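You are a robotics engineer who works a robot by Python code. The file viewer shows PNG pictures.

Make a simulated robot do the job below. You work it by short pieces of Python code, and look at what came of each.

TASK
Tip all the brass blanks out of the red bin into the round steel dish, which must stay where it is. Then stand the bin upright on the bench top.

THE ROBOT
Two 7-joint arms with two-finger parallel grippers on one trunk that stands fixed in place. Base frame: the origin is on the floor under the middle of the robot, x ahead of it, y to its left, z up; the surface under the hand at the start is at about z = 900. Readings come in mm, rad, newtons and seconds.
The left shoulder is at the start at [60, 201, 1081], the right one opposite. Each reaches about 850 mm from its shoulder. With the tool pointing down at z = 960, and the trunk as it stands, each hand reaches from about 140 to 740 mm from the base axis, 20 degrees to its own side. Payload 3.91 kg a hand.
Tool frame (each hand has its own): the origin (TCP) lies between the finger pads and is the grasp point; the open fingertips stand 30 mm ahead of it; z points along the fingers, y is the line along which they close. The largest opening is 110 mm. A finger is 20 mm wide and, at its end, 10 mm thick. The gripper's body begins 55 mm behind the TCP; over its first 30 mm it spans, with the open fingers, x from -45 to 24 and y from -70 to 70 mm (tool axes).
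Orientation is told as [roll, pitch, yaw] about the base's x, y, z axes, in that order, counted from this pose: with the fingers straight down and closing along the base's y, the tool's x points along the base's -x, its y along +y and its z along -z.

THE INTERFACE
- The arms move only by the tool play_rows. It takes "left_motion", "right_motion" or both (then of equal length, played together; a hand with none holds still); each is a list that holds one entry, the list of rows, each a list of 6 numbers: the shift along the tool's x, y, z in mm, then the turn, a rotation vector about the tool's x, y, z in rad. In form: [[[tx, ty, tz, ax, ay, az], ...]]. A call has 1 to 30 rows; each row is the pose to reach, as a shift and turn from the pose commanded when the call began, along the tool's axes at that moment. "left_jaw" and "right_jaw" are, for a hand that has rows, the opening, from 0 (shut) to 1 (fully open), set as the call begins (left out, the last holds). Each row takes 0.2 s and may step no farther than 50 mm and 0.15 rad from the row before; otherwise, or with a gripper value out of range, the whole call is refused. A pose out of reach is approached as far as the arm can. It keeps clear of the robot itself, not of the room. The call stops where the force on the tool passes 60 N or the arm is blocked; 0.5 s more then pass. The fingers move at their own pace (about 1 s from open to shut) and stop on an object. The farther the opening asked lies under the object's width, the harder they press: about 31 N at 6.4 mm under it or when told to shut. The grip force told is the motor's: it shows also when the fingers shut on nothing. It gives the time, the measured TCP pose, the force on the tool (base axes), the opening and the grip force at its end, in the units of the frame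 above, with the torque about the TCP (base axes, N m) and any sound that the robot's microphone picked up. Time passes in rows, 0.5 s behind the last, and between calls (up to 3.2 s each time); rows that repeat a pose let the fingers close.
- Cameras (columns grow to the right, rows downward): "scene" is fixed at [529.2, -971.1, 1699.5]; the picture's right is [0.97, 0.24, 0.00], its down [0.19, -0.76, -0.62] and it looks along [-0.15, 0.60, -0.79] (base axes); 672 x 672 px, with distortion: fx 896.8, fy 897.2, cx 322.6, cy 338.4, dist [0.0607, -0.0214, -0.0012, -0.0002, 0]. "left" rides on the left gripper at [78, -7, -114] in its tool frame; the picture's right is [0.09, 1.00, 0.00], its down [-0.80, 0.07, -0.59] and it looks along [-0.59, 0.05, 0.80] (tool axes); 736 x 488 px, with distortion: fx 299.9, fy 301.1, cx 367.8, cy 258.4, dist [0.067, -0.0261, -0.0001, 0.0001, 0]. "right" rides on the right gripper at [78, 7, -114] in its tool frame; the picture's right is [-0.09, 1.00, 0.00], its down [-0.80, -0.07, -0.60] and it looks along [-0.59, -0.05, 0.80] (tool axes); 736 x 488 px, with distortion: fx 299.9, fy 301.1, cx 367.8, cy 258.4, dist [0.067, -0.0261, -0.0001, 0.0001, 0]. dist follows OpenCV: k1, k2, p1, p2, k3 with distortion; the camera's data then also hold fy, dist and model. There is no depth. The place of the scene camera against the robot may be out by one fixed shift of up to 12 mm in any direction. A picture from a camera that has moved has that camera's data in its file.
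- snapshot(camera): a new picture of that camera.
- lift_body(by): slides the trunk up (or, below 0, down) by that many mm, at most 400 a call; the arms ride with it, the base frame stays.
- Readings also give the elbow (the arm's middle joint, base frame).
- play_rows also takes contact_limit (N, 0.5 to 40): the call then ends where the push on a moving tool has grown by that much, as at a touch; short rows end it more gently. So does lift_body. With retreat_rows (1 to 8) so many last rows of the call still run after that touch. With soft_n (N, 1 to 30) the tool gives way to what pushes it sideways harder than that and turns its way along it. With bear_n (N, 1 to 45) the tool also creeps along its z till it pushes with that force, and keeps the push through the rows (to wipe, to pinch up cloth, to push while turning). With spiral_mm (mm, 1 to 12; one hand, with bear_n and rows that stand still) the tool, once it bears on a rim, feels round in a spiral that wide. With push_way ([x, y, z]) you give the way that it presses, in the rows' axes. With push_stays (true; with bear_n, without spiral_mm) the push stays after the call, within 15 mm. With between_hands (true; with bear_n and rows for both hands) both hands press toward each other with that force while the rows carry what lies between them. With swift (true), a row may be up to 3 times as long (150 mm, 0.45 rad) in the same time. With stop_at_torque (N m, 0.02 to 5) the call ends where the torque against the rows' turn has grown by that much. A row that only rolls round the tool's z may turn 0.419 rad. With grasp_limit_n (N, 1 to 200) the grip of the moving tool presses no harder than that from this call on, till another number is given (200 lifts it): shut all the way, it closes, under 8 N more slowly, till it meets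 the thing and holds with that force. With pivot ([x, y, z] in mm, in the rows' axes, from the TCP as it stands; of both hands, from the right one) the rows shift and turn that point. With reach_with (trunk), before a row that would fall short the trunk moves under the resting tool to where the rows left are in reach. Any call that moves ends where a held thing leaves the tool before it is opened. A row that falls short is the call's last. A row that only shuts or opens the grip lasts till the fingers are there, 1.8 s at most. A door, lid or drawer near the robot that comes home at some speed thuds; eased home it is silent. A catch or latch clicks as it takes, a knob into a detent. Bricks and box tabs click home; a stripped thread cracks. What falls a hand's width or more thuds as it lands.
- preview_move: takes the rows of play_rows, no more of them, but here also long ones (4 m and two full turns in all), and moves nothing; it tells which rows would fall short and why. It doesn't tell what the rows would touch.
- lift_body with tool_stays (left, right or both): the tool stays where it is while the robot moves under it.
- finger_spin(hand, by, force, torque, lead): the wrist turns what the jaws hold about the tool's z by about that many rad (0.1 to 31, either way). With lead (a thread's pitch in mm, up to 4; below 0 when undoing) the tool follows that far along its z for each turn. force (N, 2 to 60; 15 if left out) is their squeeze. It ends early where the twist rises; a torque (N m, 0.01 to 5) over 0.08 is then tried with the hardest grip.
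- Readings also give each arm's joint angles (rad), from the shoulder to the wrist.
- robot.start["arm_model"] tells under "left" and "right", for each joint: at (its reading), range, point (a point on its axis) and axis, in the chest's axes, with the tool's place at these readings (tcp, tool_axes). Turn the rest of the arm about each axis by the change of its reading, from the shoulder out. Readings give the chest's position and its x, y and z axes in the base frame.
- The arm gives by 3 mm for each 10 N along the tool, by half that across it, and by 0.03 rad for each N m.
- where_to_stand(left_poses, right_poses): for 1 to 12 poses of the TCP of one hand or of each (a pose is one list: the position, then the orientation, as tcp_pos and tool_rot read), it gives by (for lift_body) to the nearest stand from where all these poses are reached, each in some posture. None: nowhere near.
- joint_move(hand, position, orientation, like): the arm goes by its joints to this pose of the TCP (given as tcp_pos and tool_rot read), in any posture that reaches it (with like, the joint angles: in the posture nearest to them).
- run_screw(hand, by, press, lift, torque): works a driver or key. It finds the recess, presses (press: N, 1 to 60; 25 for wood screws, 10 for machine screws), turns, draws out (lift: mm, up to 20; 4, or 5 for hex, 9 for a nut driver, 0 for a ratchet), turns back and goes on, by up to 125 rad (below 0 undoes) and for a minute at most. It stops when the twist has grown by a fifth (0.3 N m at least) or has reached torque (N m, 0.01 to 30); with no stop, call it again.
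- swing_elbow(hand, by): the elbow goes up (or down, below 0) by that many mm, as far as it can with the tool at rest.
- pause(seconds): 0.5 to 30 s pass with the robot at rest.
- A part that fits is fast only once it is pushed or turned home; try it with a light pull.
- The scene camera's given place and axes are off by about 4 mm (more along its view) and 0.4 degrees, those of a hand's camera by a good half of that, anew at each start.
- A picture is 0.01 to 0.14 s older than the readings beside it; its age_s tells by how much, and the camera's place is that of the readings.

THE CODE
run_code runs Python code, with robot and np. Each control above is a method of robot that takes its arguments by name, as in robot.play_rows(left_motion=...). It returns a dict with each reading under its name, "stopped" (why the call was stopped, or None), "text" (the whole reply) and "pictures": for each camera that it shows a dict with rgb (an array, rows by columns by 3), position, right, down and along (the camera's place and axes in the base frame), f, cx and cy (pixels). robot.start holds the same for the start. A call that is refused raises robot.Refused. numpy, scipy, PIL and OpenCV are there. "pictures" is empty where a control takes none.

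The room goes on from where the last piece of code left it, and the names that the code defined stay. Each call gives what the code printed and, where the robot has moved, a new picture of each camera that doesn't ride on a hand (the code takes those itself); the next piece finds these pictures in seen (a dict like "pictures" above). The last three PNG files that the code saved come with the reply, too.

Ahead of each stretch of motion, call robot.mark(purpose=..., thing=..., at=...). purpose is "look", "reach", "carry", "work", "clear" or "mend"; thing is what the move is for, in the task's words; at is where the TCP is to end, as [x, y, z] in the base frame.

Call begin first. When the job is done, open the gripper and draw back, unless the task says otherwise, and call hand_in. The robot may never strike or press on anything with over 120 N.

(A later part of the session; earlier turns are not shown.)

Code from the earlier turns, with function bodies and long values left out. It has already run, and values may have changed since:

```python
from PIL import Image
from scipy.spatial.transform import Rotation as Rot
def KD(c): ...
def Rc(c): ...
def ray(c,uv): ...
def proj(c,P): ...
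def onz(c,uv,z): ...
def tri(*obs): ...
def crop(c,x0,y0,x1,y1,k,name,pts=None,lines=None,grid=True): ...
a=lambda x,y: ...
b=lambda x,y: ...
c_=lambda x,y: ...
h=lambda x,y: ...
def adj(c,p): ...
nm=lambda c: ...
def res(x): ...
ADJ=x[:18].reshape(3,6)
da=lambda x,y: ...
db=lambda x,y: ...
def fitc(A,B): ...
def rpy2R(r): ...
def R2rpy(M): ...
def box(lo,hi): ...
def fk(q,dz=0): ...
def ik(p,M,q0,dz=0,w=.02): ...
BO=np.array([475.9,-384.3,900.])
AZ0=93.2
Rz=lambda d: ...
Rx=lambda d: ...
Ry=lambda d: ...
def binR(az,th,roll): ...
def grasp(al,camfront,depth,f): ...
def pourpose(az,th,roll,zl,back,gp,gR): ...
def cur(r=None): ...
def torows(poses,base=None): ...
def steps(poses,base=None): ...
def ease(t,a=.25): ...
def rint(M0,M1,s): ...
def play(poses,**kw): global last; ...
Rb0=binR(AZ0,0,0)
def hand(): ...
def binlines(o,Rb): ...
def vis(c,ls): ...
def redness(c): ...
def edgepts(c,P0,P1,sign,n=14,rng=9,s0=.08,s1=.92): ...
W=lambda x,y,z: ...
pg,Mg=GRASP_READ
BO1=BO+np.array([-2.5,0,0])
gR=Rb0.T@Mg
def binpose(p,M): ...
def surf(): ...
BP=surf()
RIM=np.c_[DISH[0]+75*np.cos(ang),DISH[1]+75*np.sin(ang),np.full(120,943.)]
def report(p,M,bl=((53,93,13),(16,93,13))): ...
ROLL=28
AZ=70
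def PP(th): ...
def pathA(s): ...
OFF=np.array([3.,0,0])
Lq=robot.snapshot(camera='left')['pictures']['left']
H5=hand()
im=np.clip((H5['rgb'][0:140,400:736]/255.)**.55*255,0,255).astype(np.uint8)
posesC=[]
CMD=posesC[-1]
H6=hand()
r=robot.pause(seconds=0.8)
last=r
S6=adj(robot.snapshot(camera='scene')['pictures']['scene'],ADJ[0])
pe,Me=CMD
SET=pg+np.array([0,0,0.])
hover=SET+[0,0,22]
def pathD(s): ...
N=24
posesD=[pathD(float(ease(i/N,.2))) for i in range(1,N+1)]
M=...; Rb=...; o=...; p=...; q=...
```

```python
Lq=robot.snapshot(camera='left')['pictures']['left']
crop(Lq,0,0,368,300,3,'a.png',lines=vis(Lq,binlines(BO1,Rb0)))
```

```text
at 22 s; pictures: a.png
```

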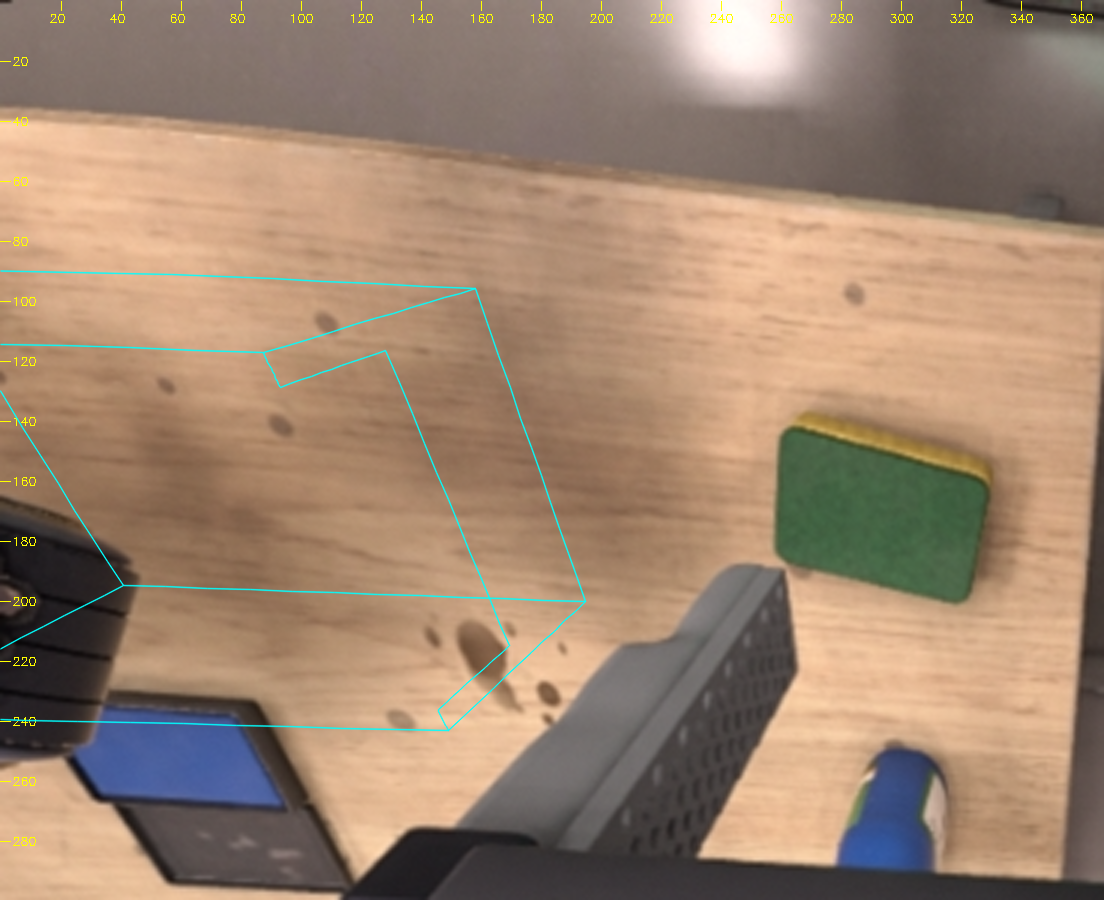

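```python
robot.mark(purpose='carry',thing='red bin',at=SET.round().tolist())
last=robot.play_rows(right_motion=[torows(posesD,CMD)]);print(last['text'])
CMD=posesD[-1];print(CMD[0],R2rpy(CMD[1]))
H7=hand();crop(H7,0,0,736,488,2,'a.png')
S7=adj(robot.snapshot(camera='scene')['pictures']['scene'],ADJ[0])
crop(S7,200,150,560,640,3,'b.png',lines=vis(S7,binlines(*binpose(*cur()))+[RIM]))
```

```text
t: 26.7
left_tcp_pos: [377.3, -0.5, 1233.1]
left_tool_rot: [0.002, -0.001, -0.002]
left_wrist_force: [-0.2, -0.1, -0.4]
left_wrist_torque: [-0.01, -0.04, 0.0]
left_gripper_width: 109.8
left_grasp_force: 0.1
left_joint angles: [-0.838, 0.41, -0.084, 1.293, -0.222, 1.681, 0.757]
left_elbow: [151.2, 215.5, 1406.6]
right_tcp_pos: [403.1, -399.6, 1022.1]
right_tool_rot: [0.015, 0.469, -1.513]
right_wrist_force: [0.7, 0.1, -3.9]
right_wrist_torque: [-0.02, 0.26, -0.02]
right_gripper_width: 3.0
right_grasp_force: 31.0
right_joint angles: [0.241, 0.386, -0.471, 1.543, 0.264, 1.346, 0.759]
right_elbow: [183.8, -337.8, 1363.6]
right joints allow a turn about the tool's z of: [2.793, -4.014]
trunk travel left (down, up): [-525.0, 65.0]
chest position: [2.2, -1.6, 1079.9]
chest axes: [[1.0, 0.0, -0.0017], [0.0, 1.0, 0.0012], [0.0017, -0.0012, 1.0]]
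[ 403.7 -400.9 1020.8] [ 0.019  0.474 -1.506]
at 27 s; pictures: scene, a.png, b.png
```

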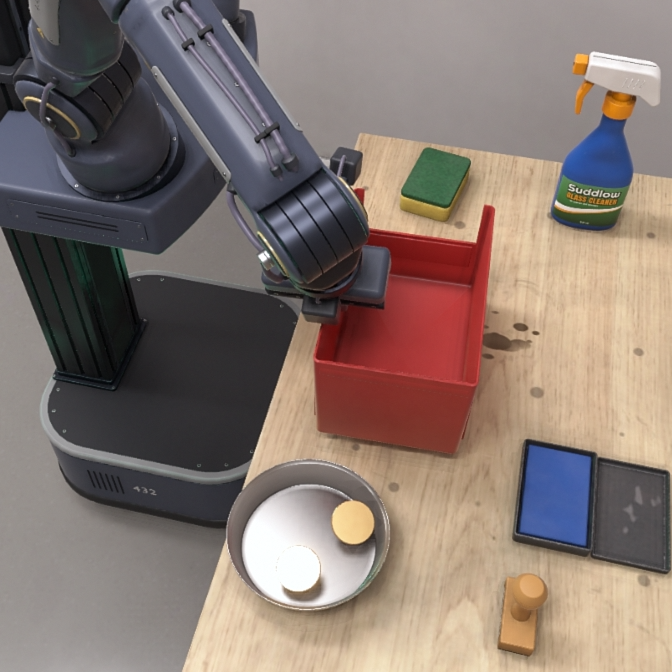

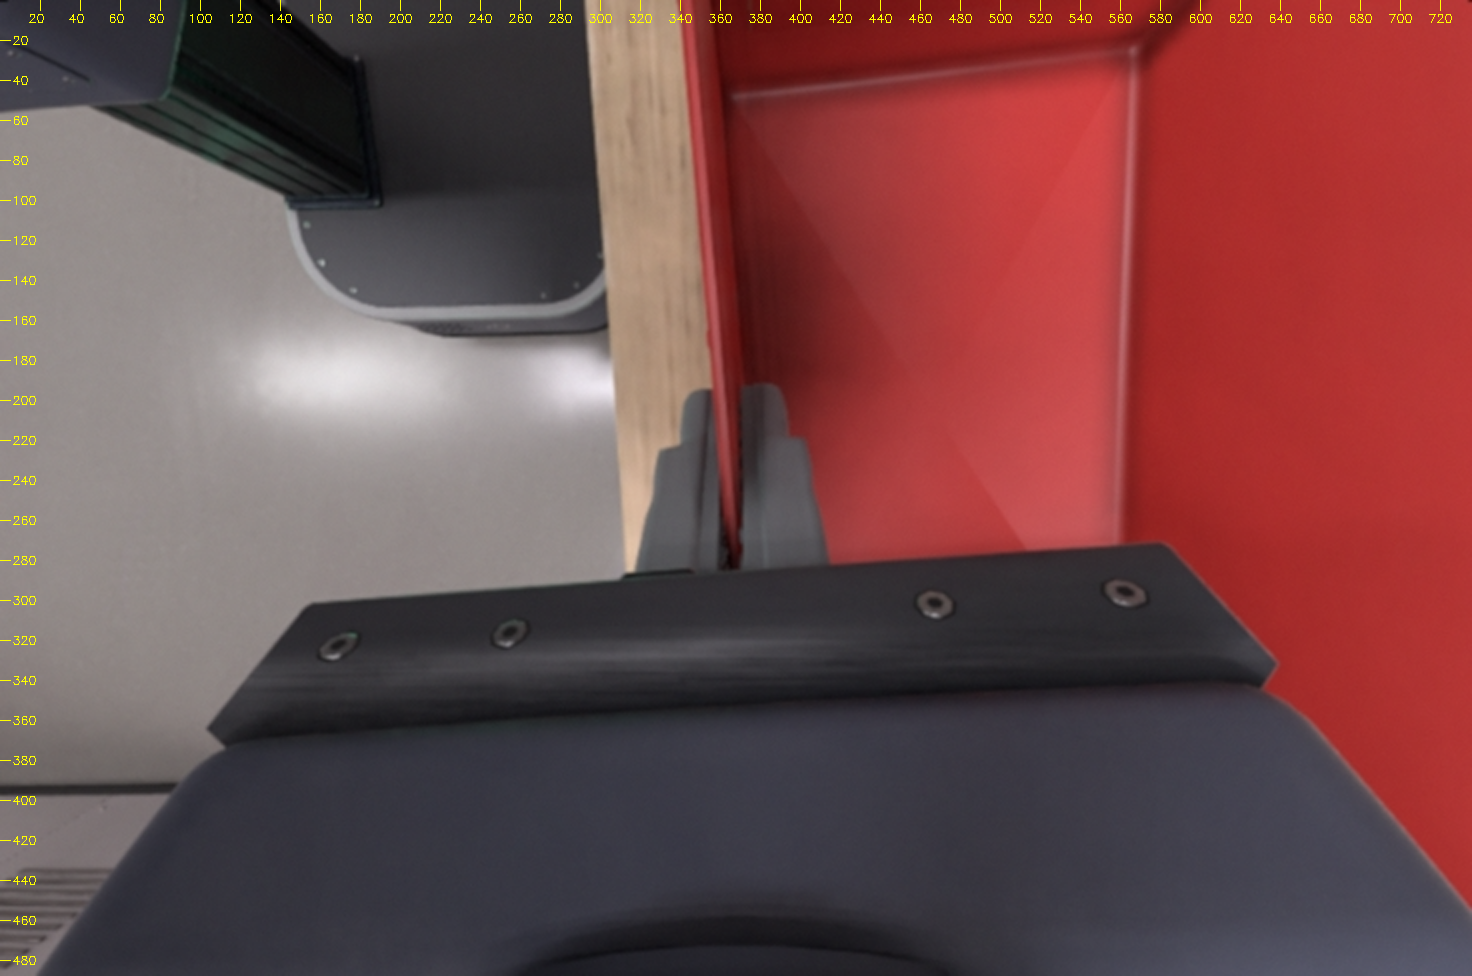

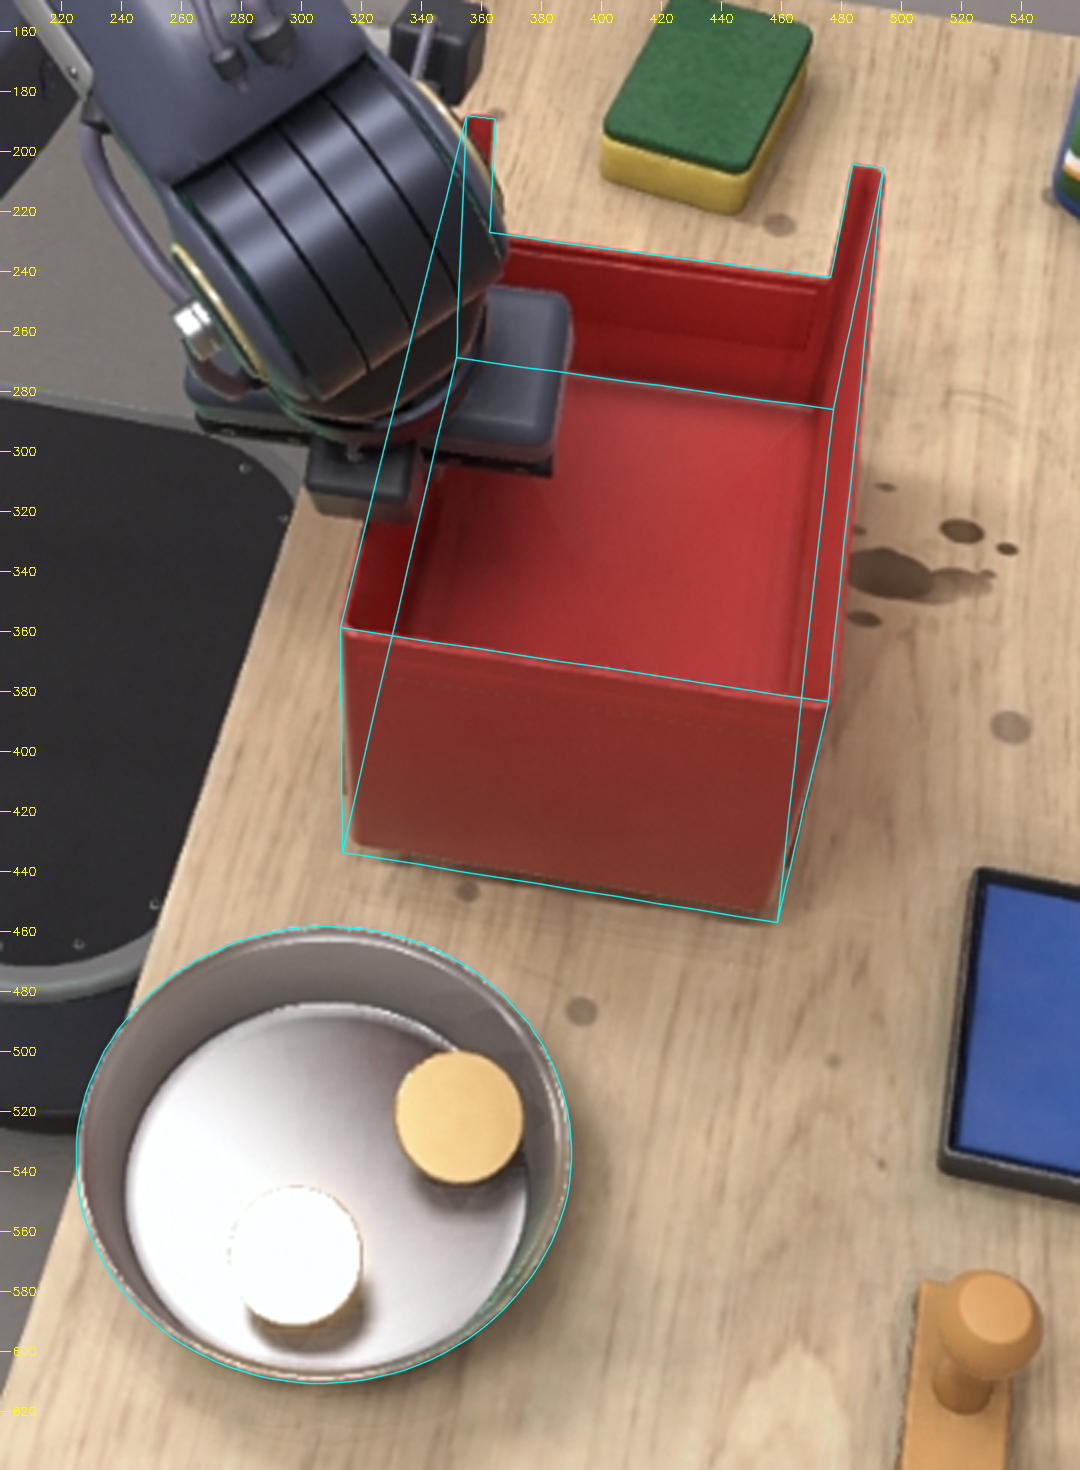

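```python
pc,Mc=CMD
Mt=Rot.from_rotvec(Rb0[:,1]*-0.014).as_matrix()@Mc
N=6
posesE=[(pc+np.array([0,0,-25.])*s,rint(Mc,Mt,min(1,s*1.5))) for s in(.2,.4,.6,.78,.9,1)]
robot.mark(purpose='carry',thing='red bin',at=SET.round().tolist())
last=robot.play_rows(right_motion=[torows(posesE,CMD)],contact_limit=5);print(last['text'])
```

```text
t: 28.6
left_tcp_pos: [377.4, -0.5, 1233.0]
left_tool_rot: [0.002, -0.001, -0.002]
left_wrist_force: [1.3, 0.9, -0.3]
left_wrist_torque: [0.0, 0.03, 0.01]
left_gripper_width: 109.8
left_grasp_force: 0.0
left_joint angles: [-0.838, 0.41, -0.084, 1.293, -0.222, 1.681, 0.757]
left_elbow: [149.5, 212.4, 1406.0]
right_tcp_pos: [401.6, -400.8, 998.0]
right_tool_rot: [0.034, 0.476, -1.495]
right_wrist_force: [0.9, -0.5, -3.1]
right_wrist_torque: [-0.12, 0.26, -0.02]
right_gripper_width: 3.0
right_grasp_force: 31.1
right_joint angles: [0.272, 0.417, -0.463, 1.571, 0.29, 1.286, 0.7]
right_elbow: [194.5, -341.9, 1358.6]
right joints allow a turn about the tool's z of: [2.967, -4.014]
trunk travel left (down, up): [-524.0, 66.0]
chest position: [2.2, -1.5, 1079.9]
chest axes: [[1.0, 0.0, -0.0017], [0.0, 1.0, 0.0011], [0.0017, -0.0011, 1.0]]
stopped in row 6 (right hand): the force on the tool changed by as much as was asked; the commanded pose now lies on the row's line, as far along as the tool got
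at 29 s; pictures: scene
```

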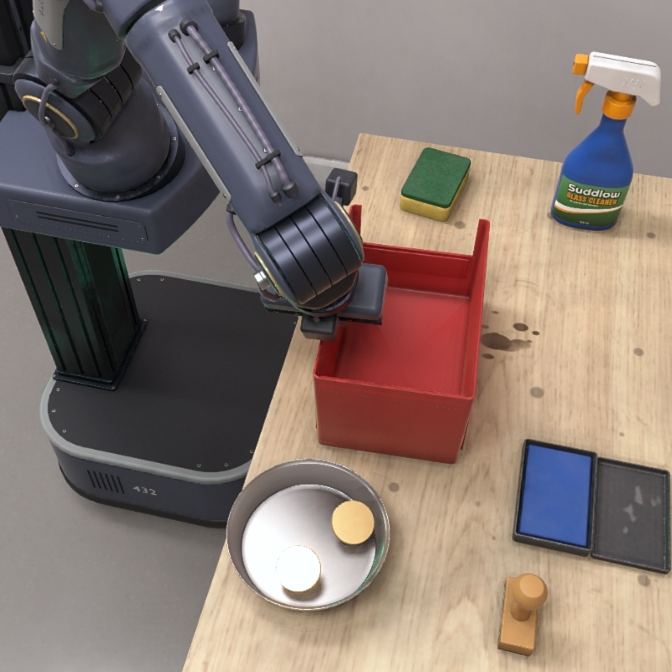

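```python
p0,M0=cur()
end=p0-M0[:,2]*110+np.array([0,0,50.])
robot.mark(purpose='clear',thing='red bin',at=end.round().tolist())
last=robot.play_rows(right_motion=[[[0,0,0,0,0,0]]],right_jaw=0.5)
print(last['right_gripper_width'],last['right_wrist_force'],last['stopped'])
p0,M0=cur();ctrl=p0-M0[:,2]*100;N=8
posesF=[]
for i in range(1,N+1):
    s=float(ease(i/N,.35));posesF.append(((1-s)**2*p0+2*s*(1-s)*ctrl+s*s*end,M0))
print(steps(posesF))
play(posesF,right_jaw=1.0)
H8=hand();crop(H8,0,0,736,488,2,'a.png')
S8=adj(robot.snapshot(camera='scene')['pictures']['scene'],ADJ[0])
crop(S8,200,150,560,640,3,'b.png',lines=vis(S8,binlines(BO,Rb0)+[RIM]))
```

```text
54.5 [0.0, 0.2, 0.3] None
(np.float64(31.597119233179537), 0.0)
{'stopped': None, 't': 31.6, 'right_tcp_pos': [403.0, -452.8, 1144.6], 'right_tool_rot': [0.032, 0.477, -1.5], 'right_wrist_force': [0.8, 0.3, -0.4], 'right_wrist_torque': [-0.03, 0.03, 0.0], 'right_gripper_width': 110.2, 'right_grasp_force': 0.0, 'right_joint angles': [0.286, 0.34, -0.478, 1.161, 0.253, 1.756, 0.798], 'right_elbow': [168.1, -339.3, 1369.1], "right joints allow a turn about the tool's z of": [2.618, -4.014], 'chest position': [2.6, -1.1, 1079.8]}
[]
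at 32 s; pictures: scene, a.png, b.png
```

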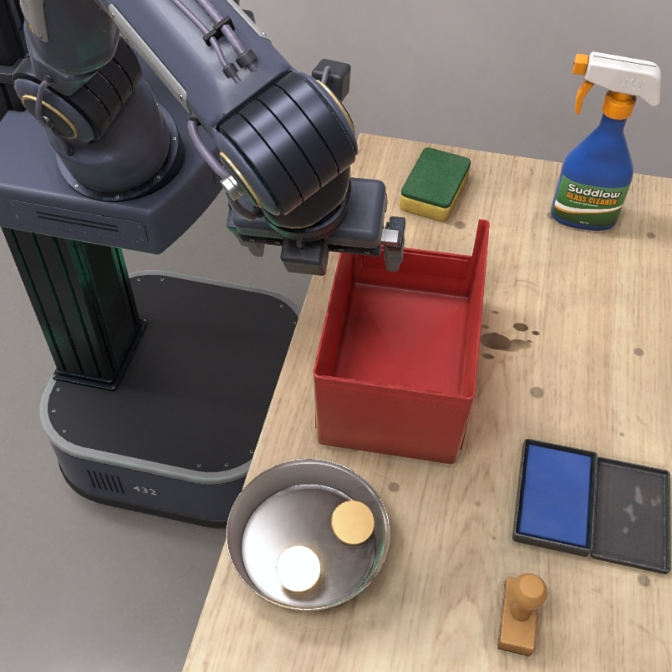

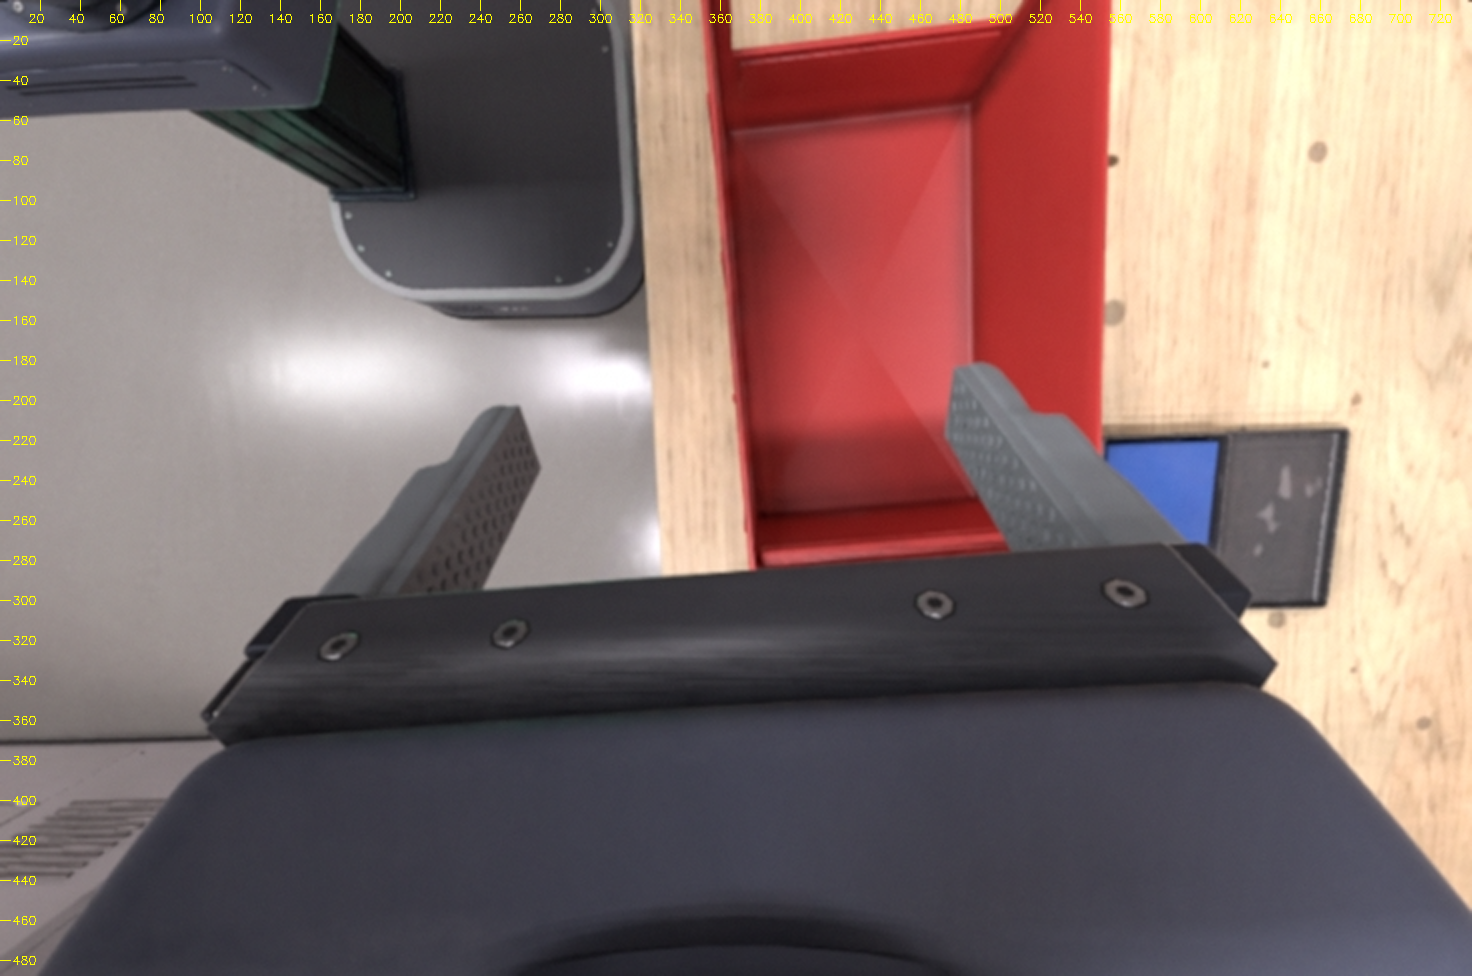

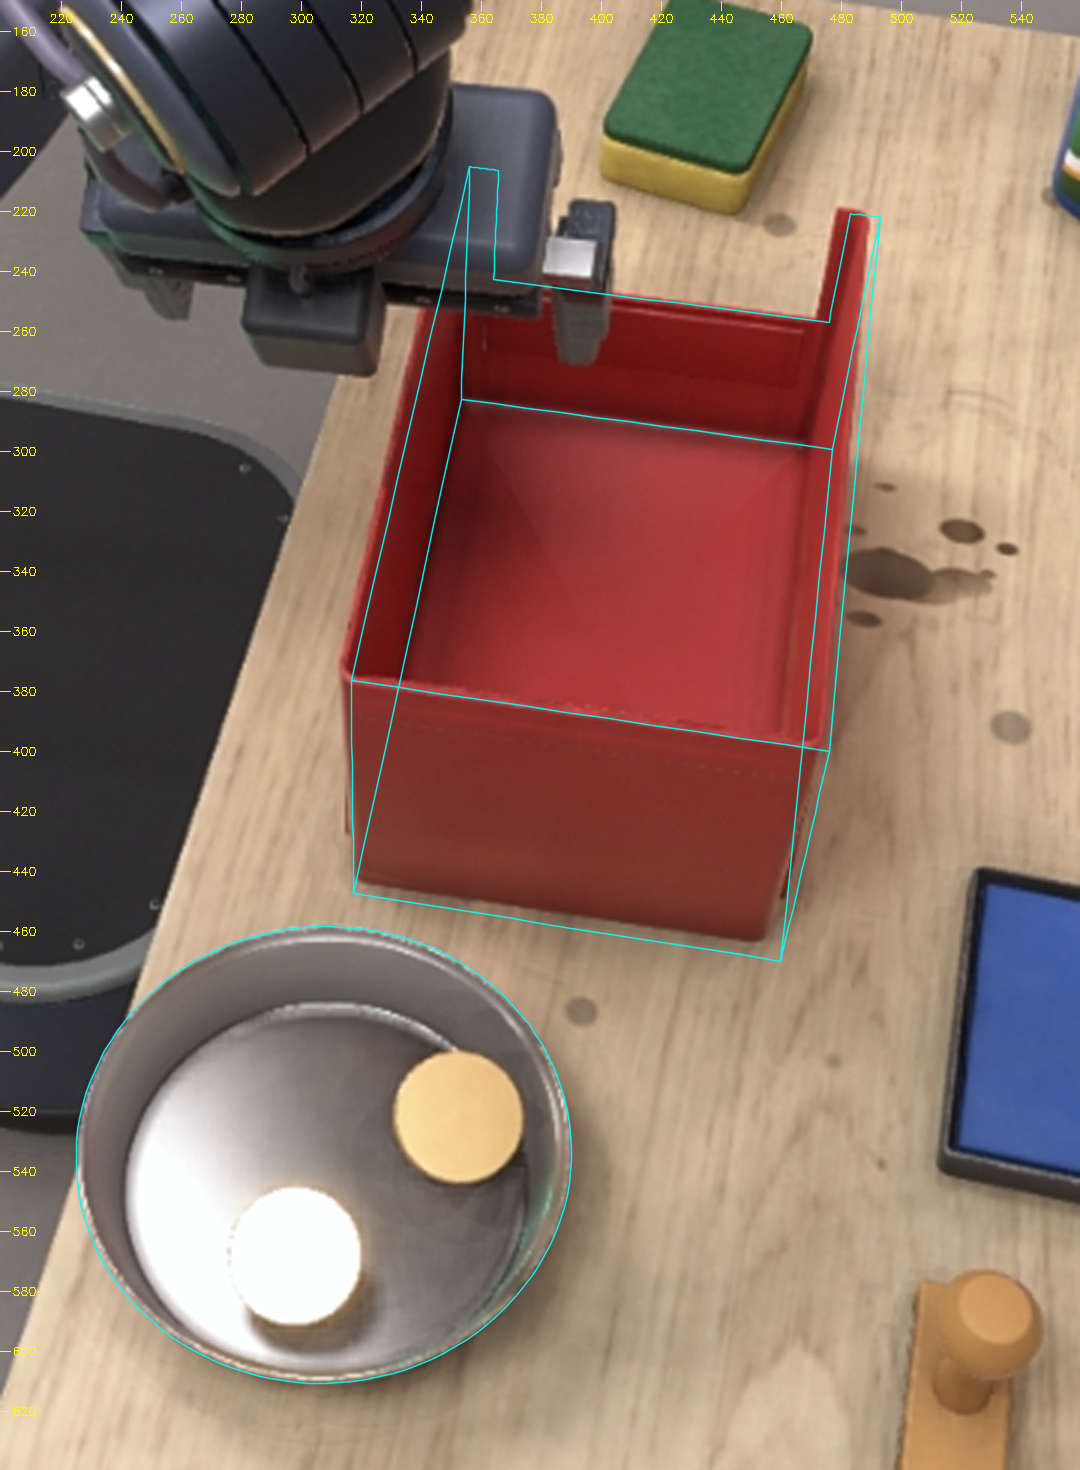

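Request:
hand_in()

```text
Handed in.
```

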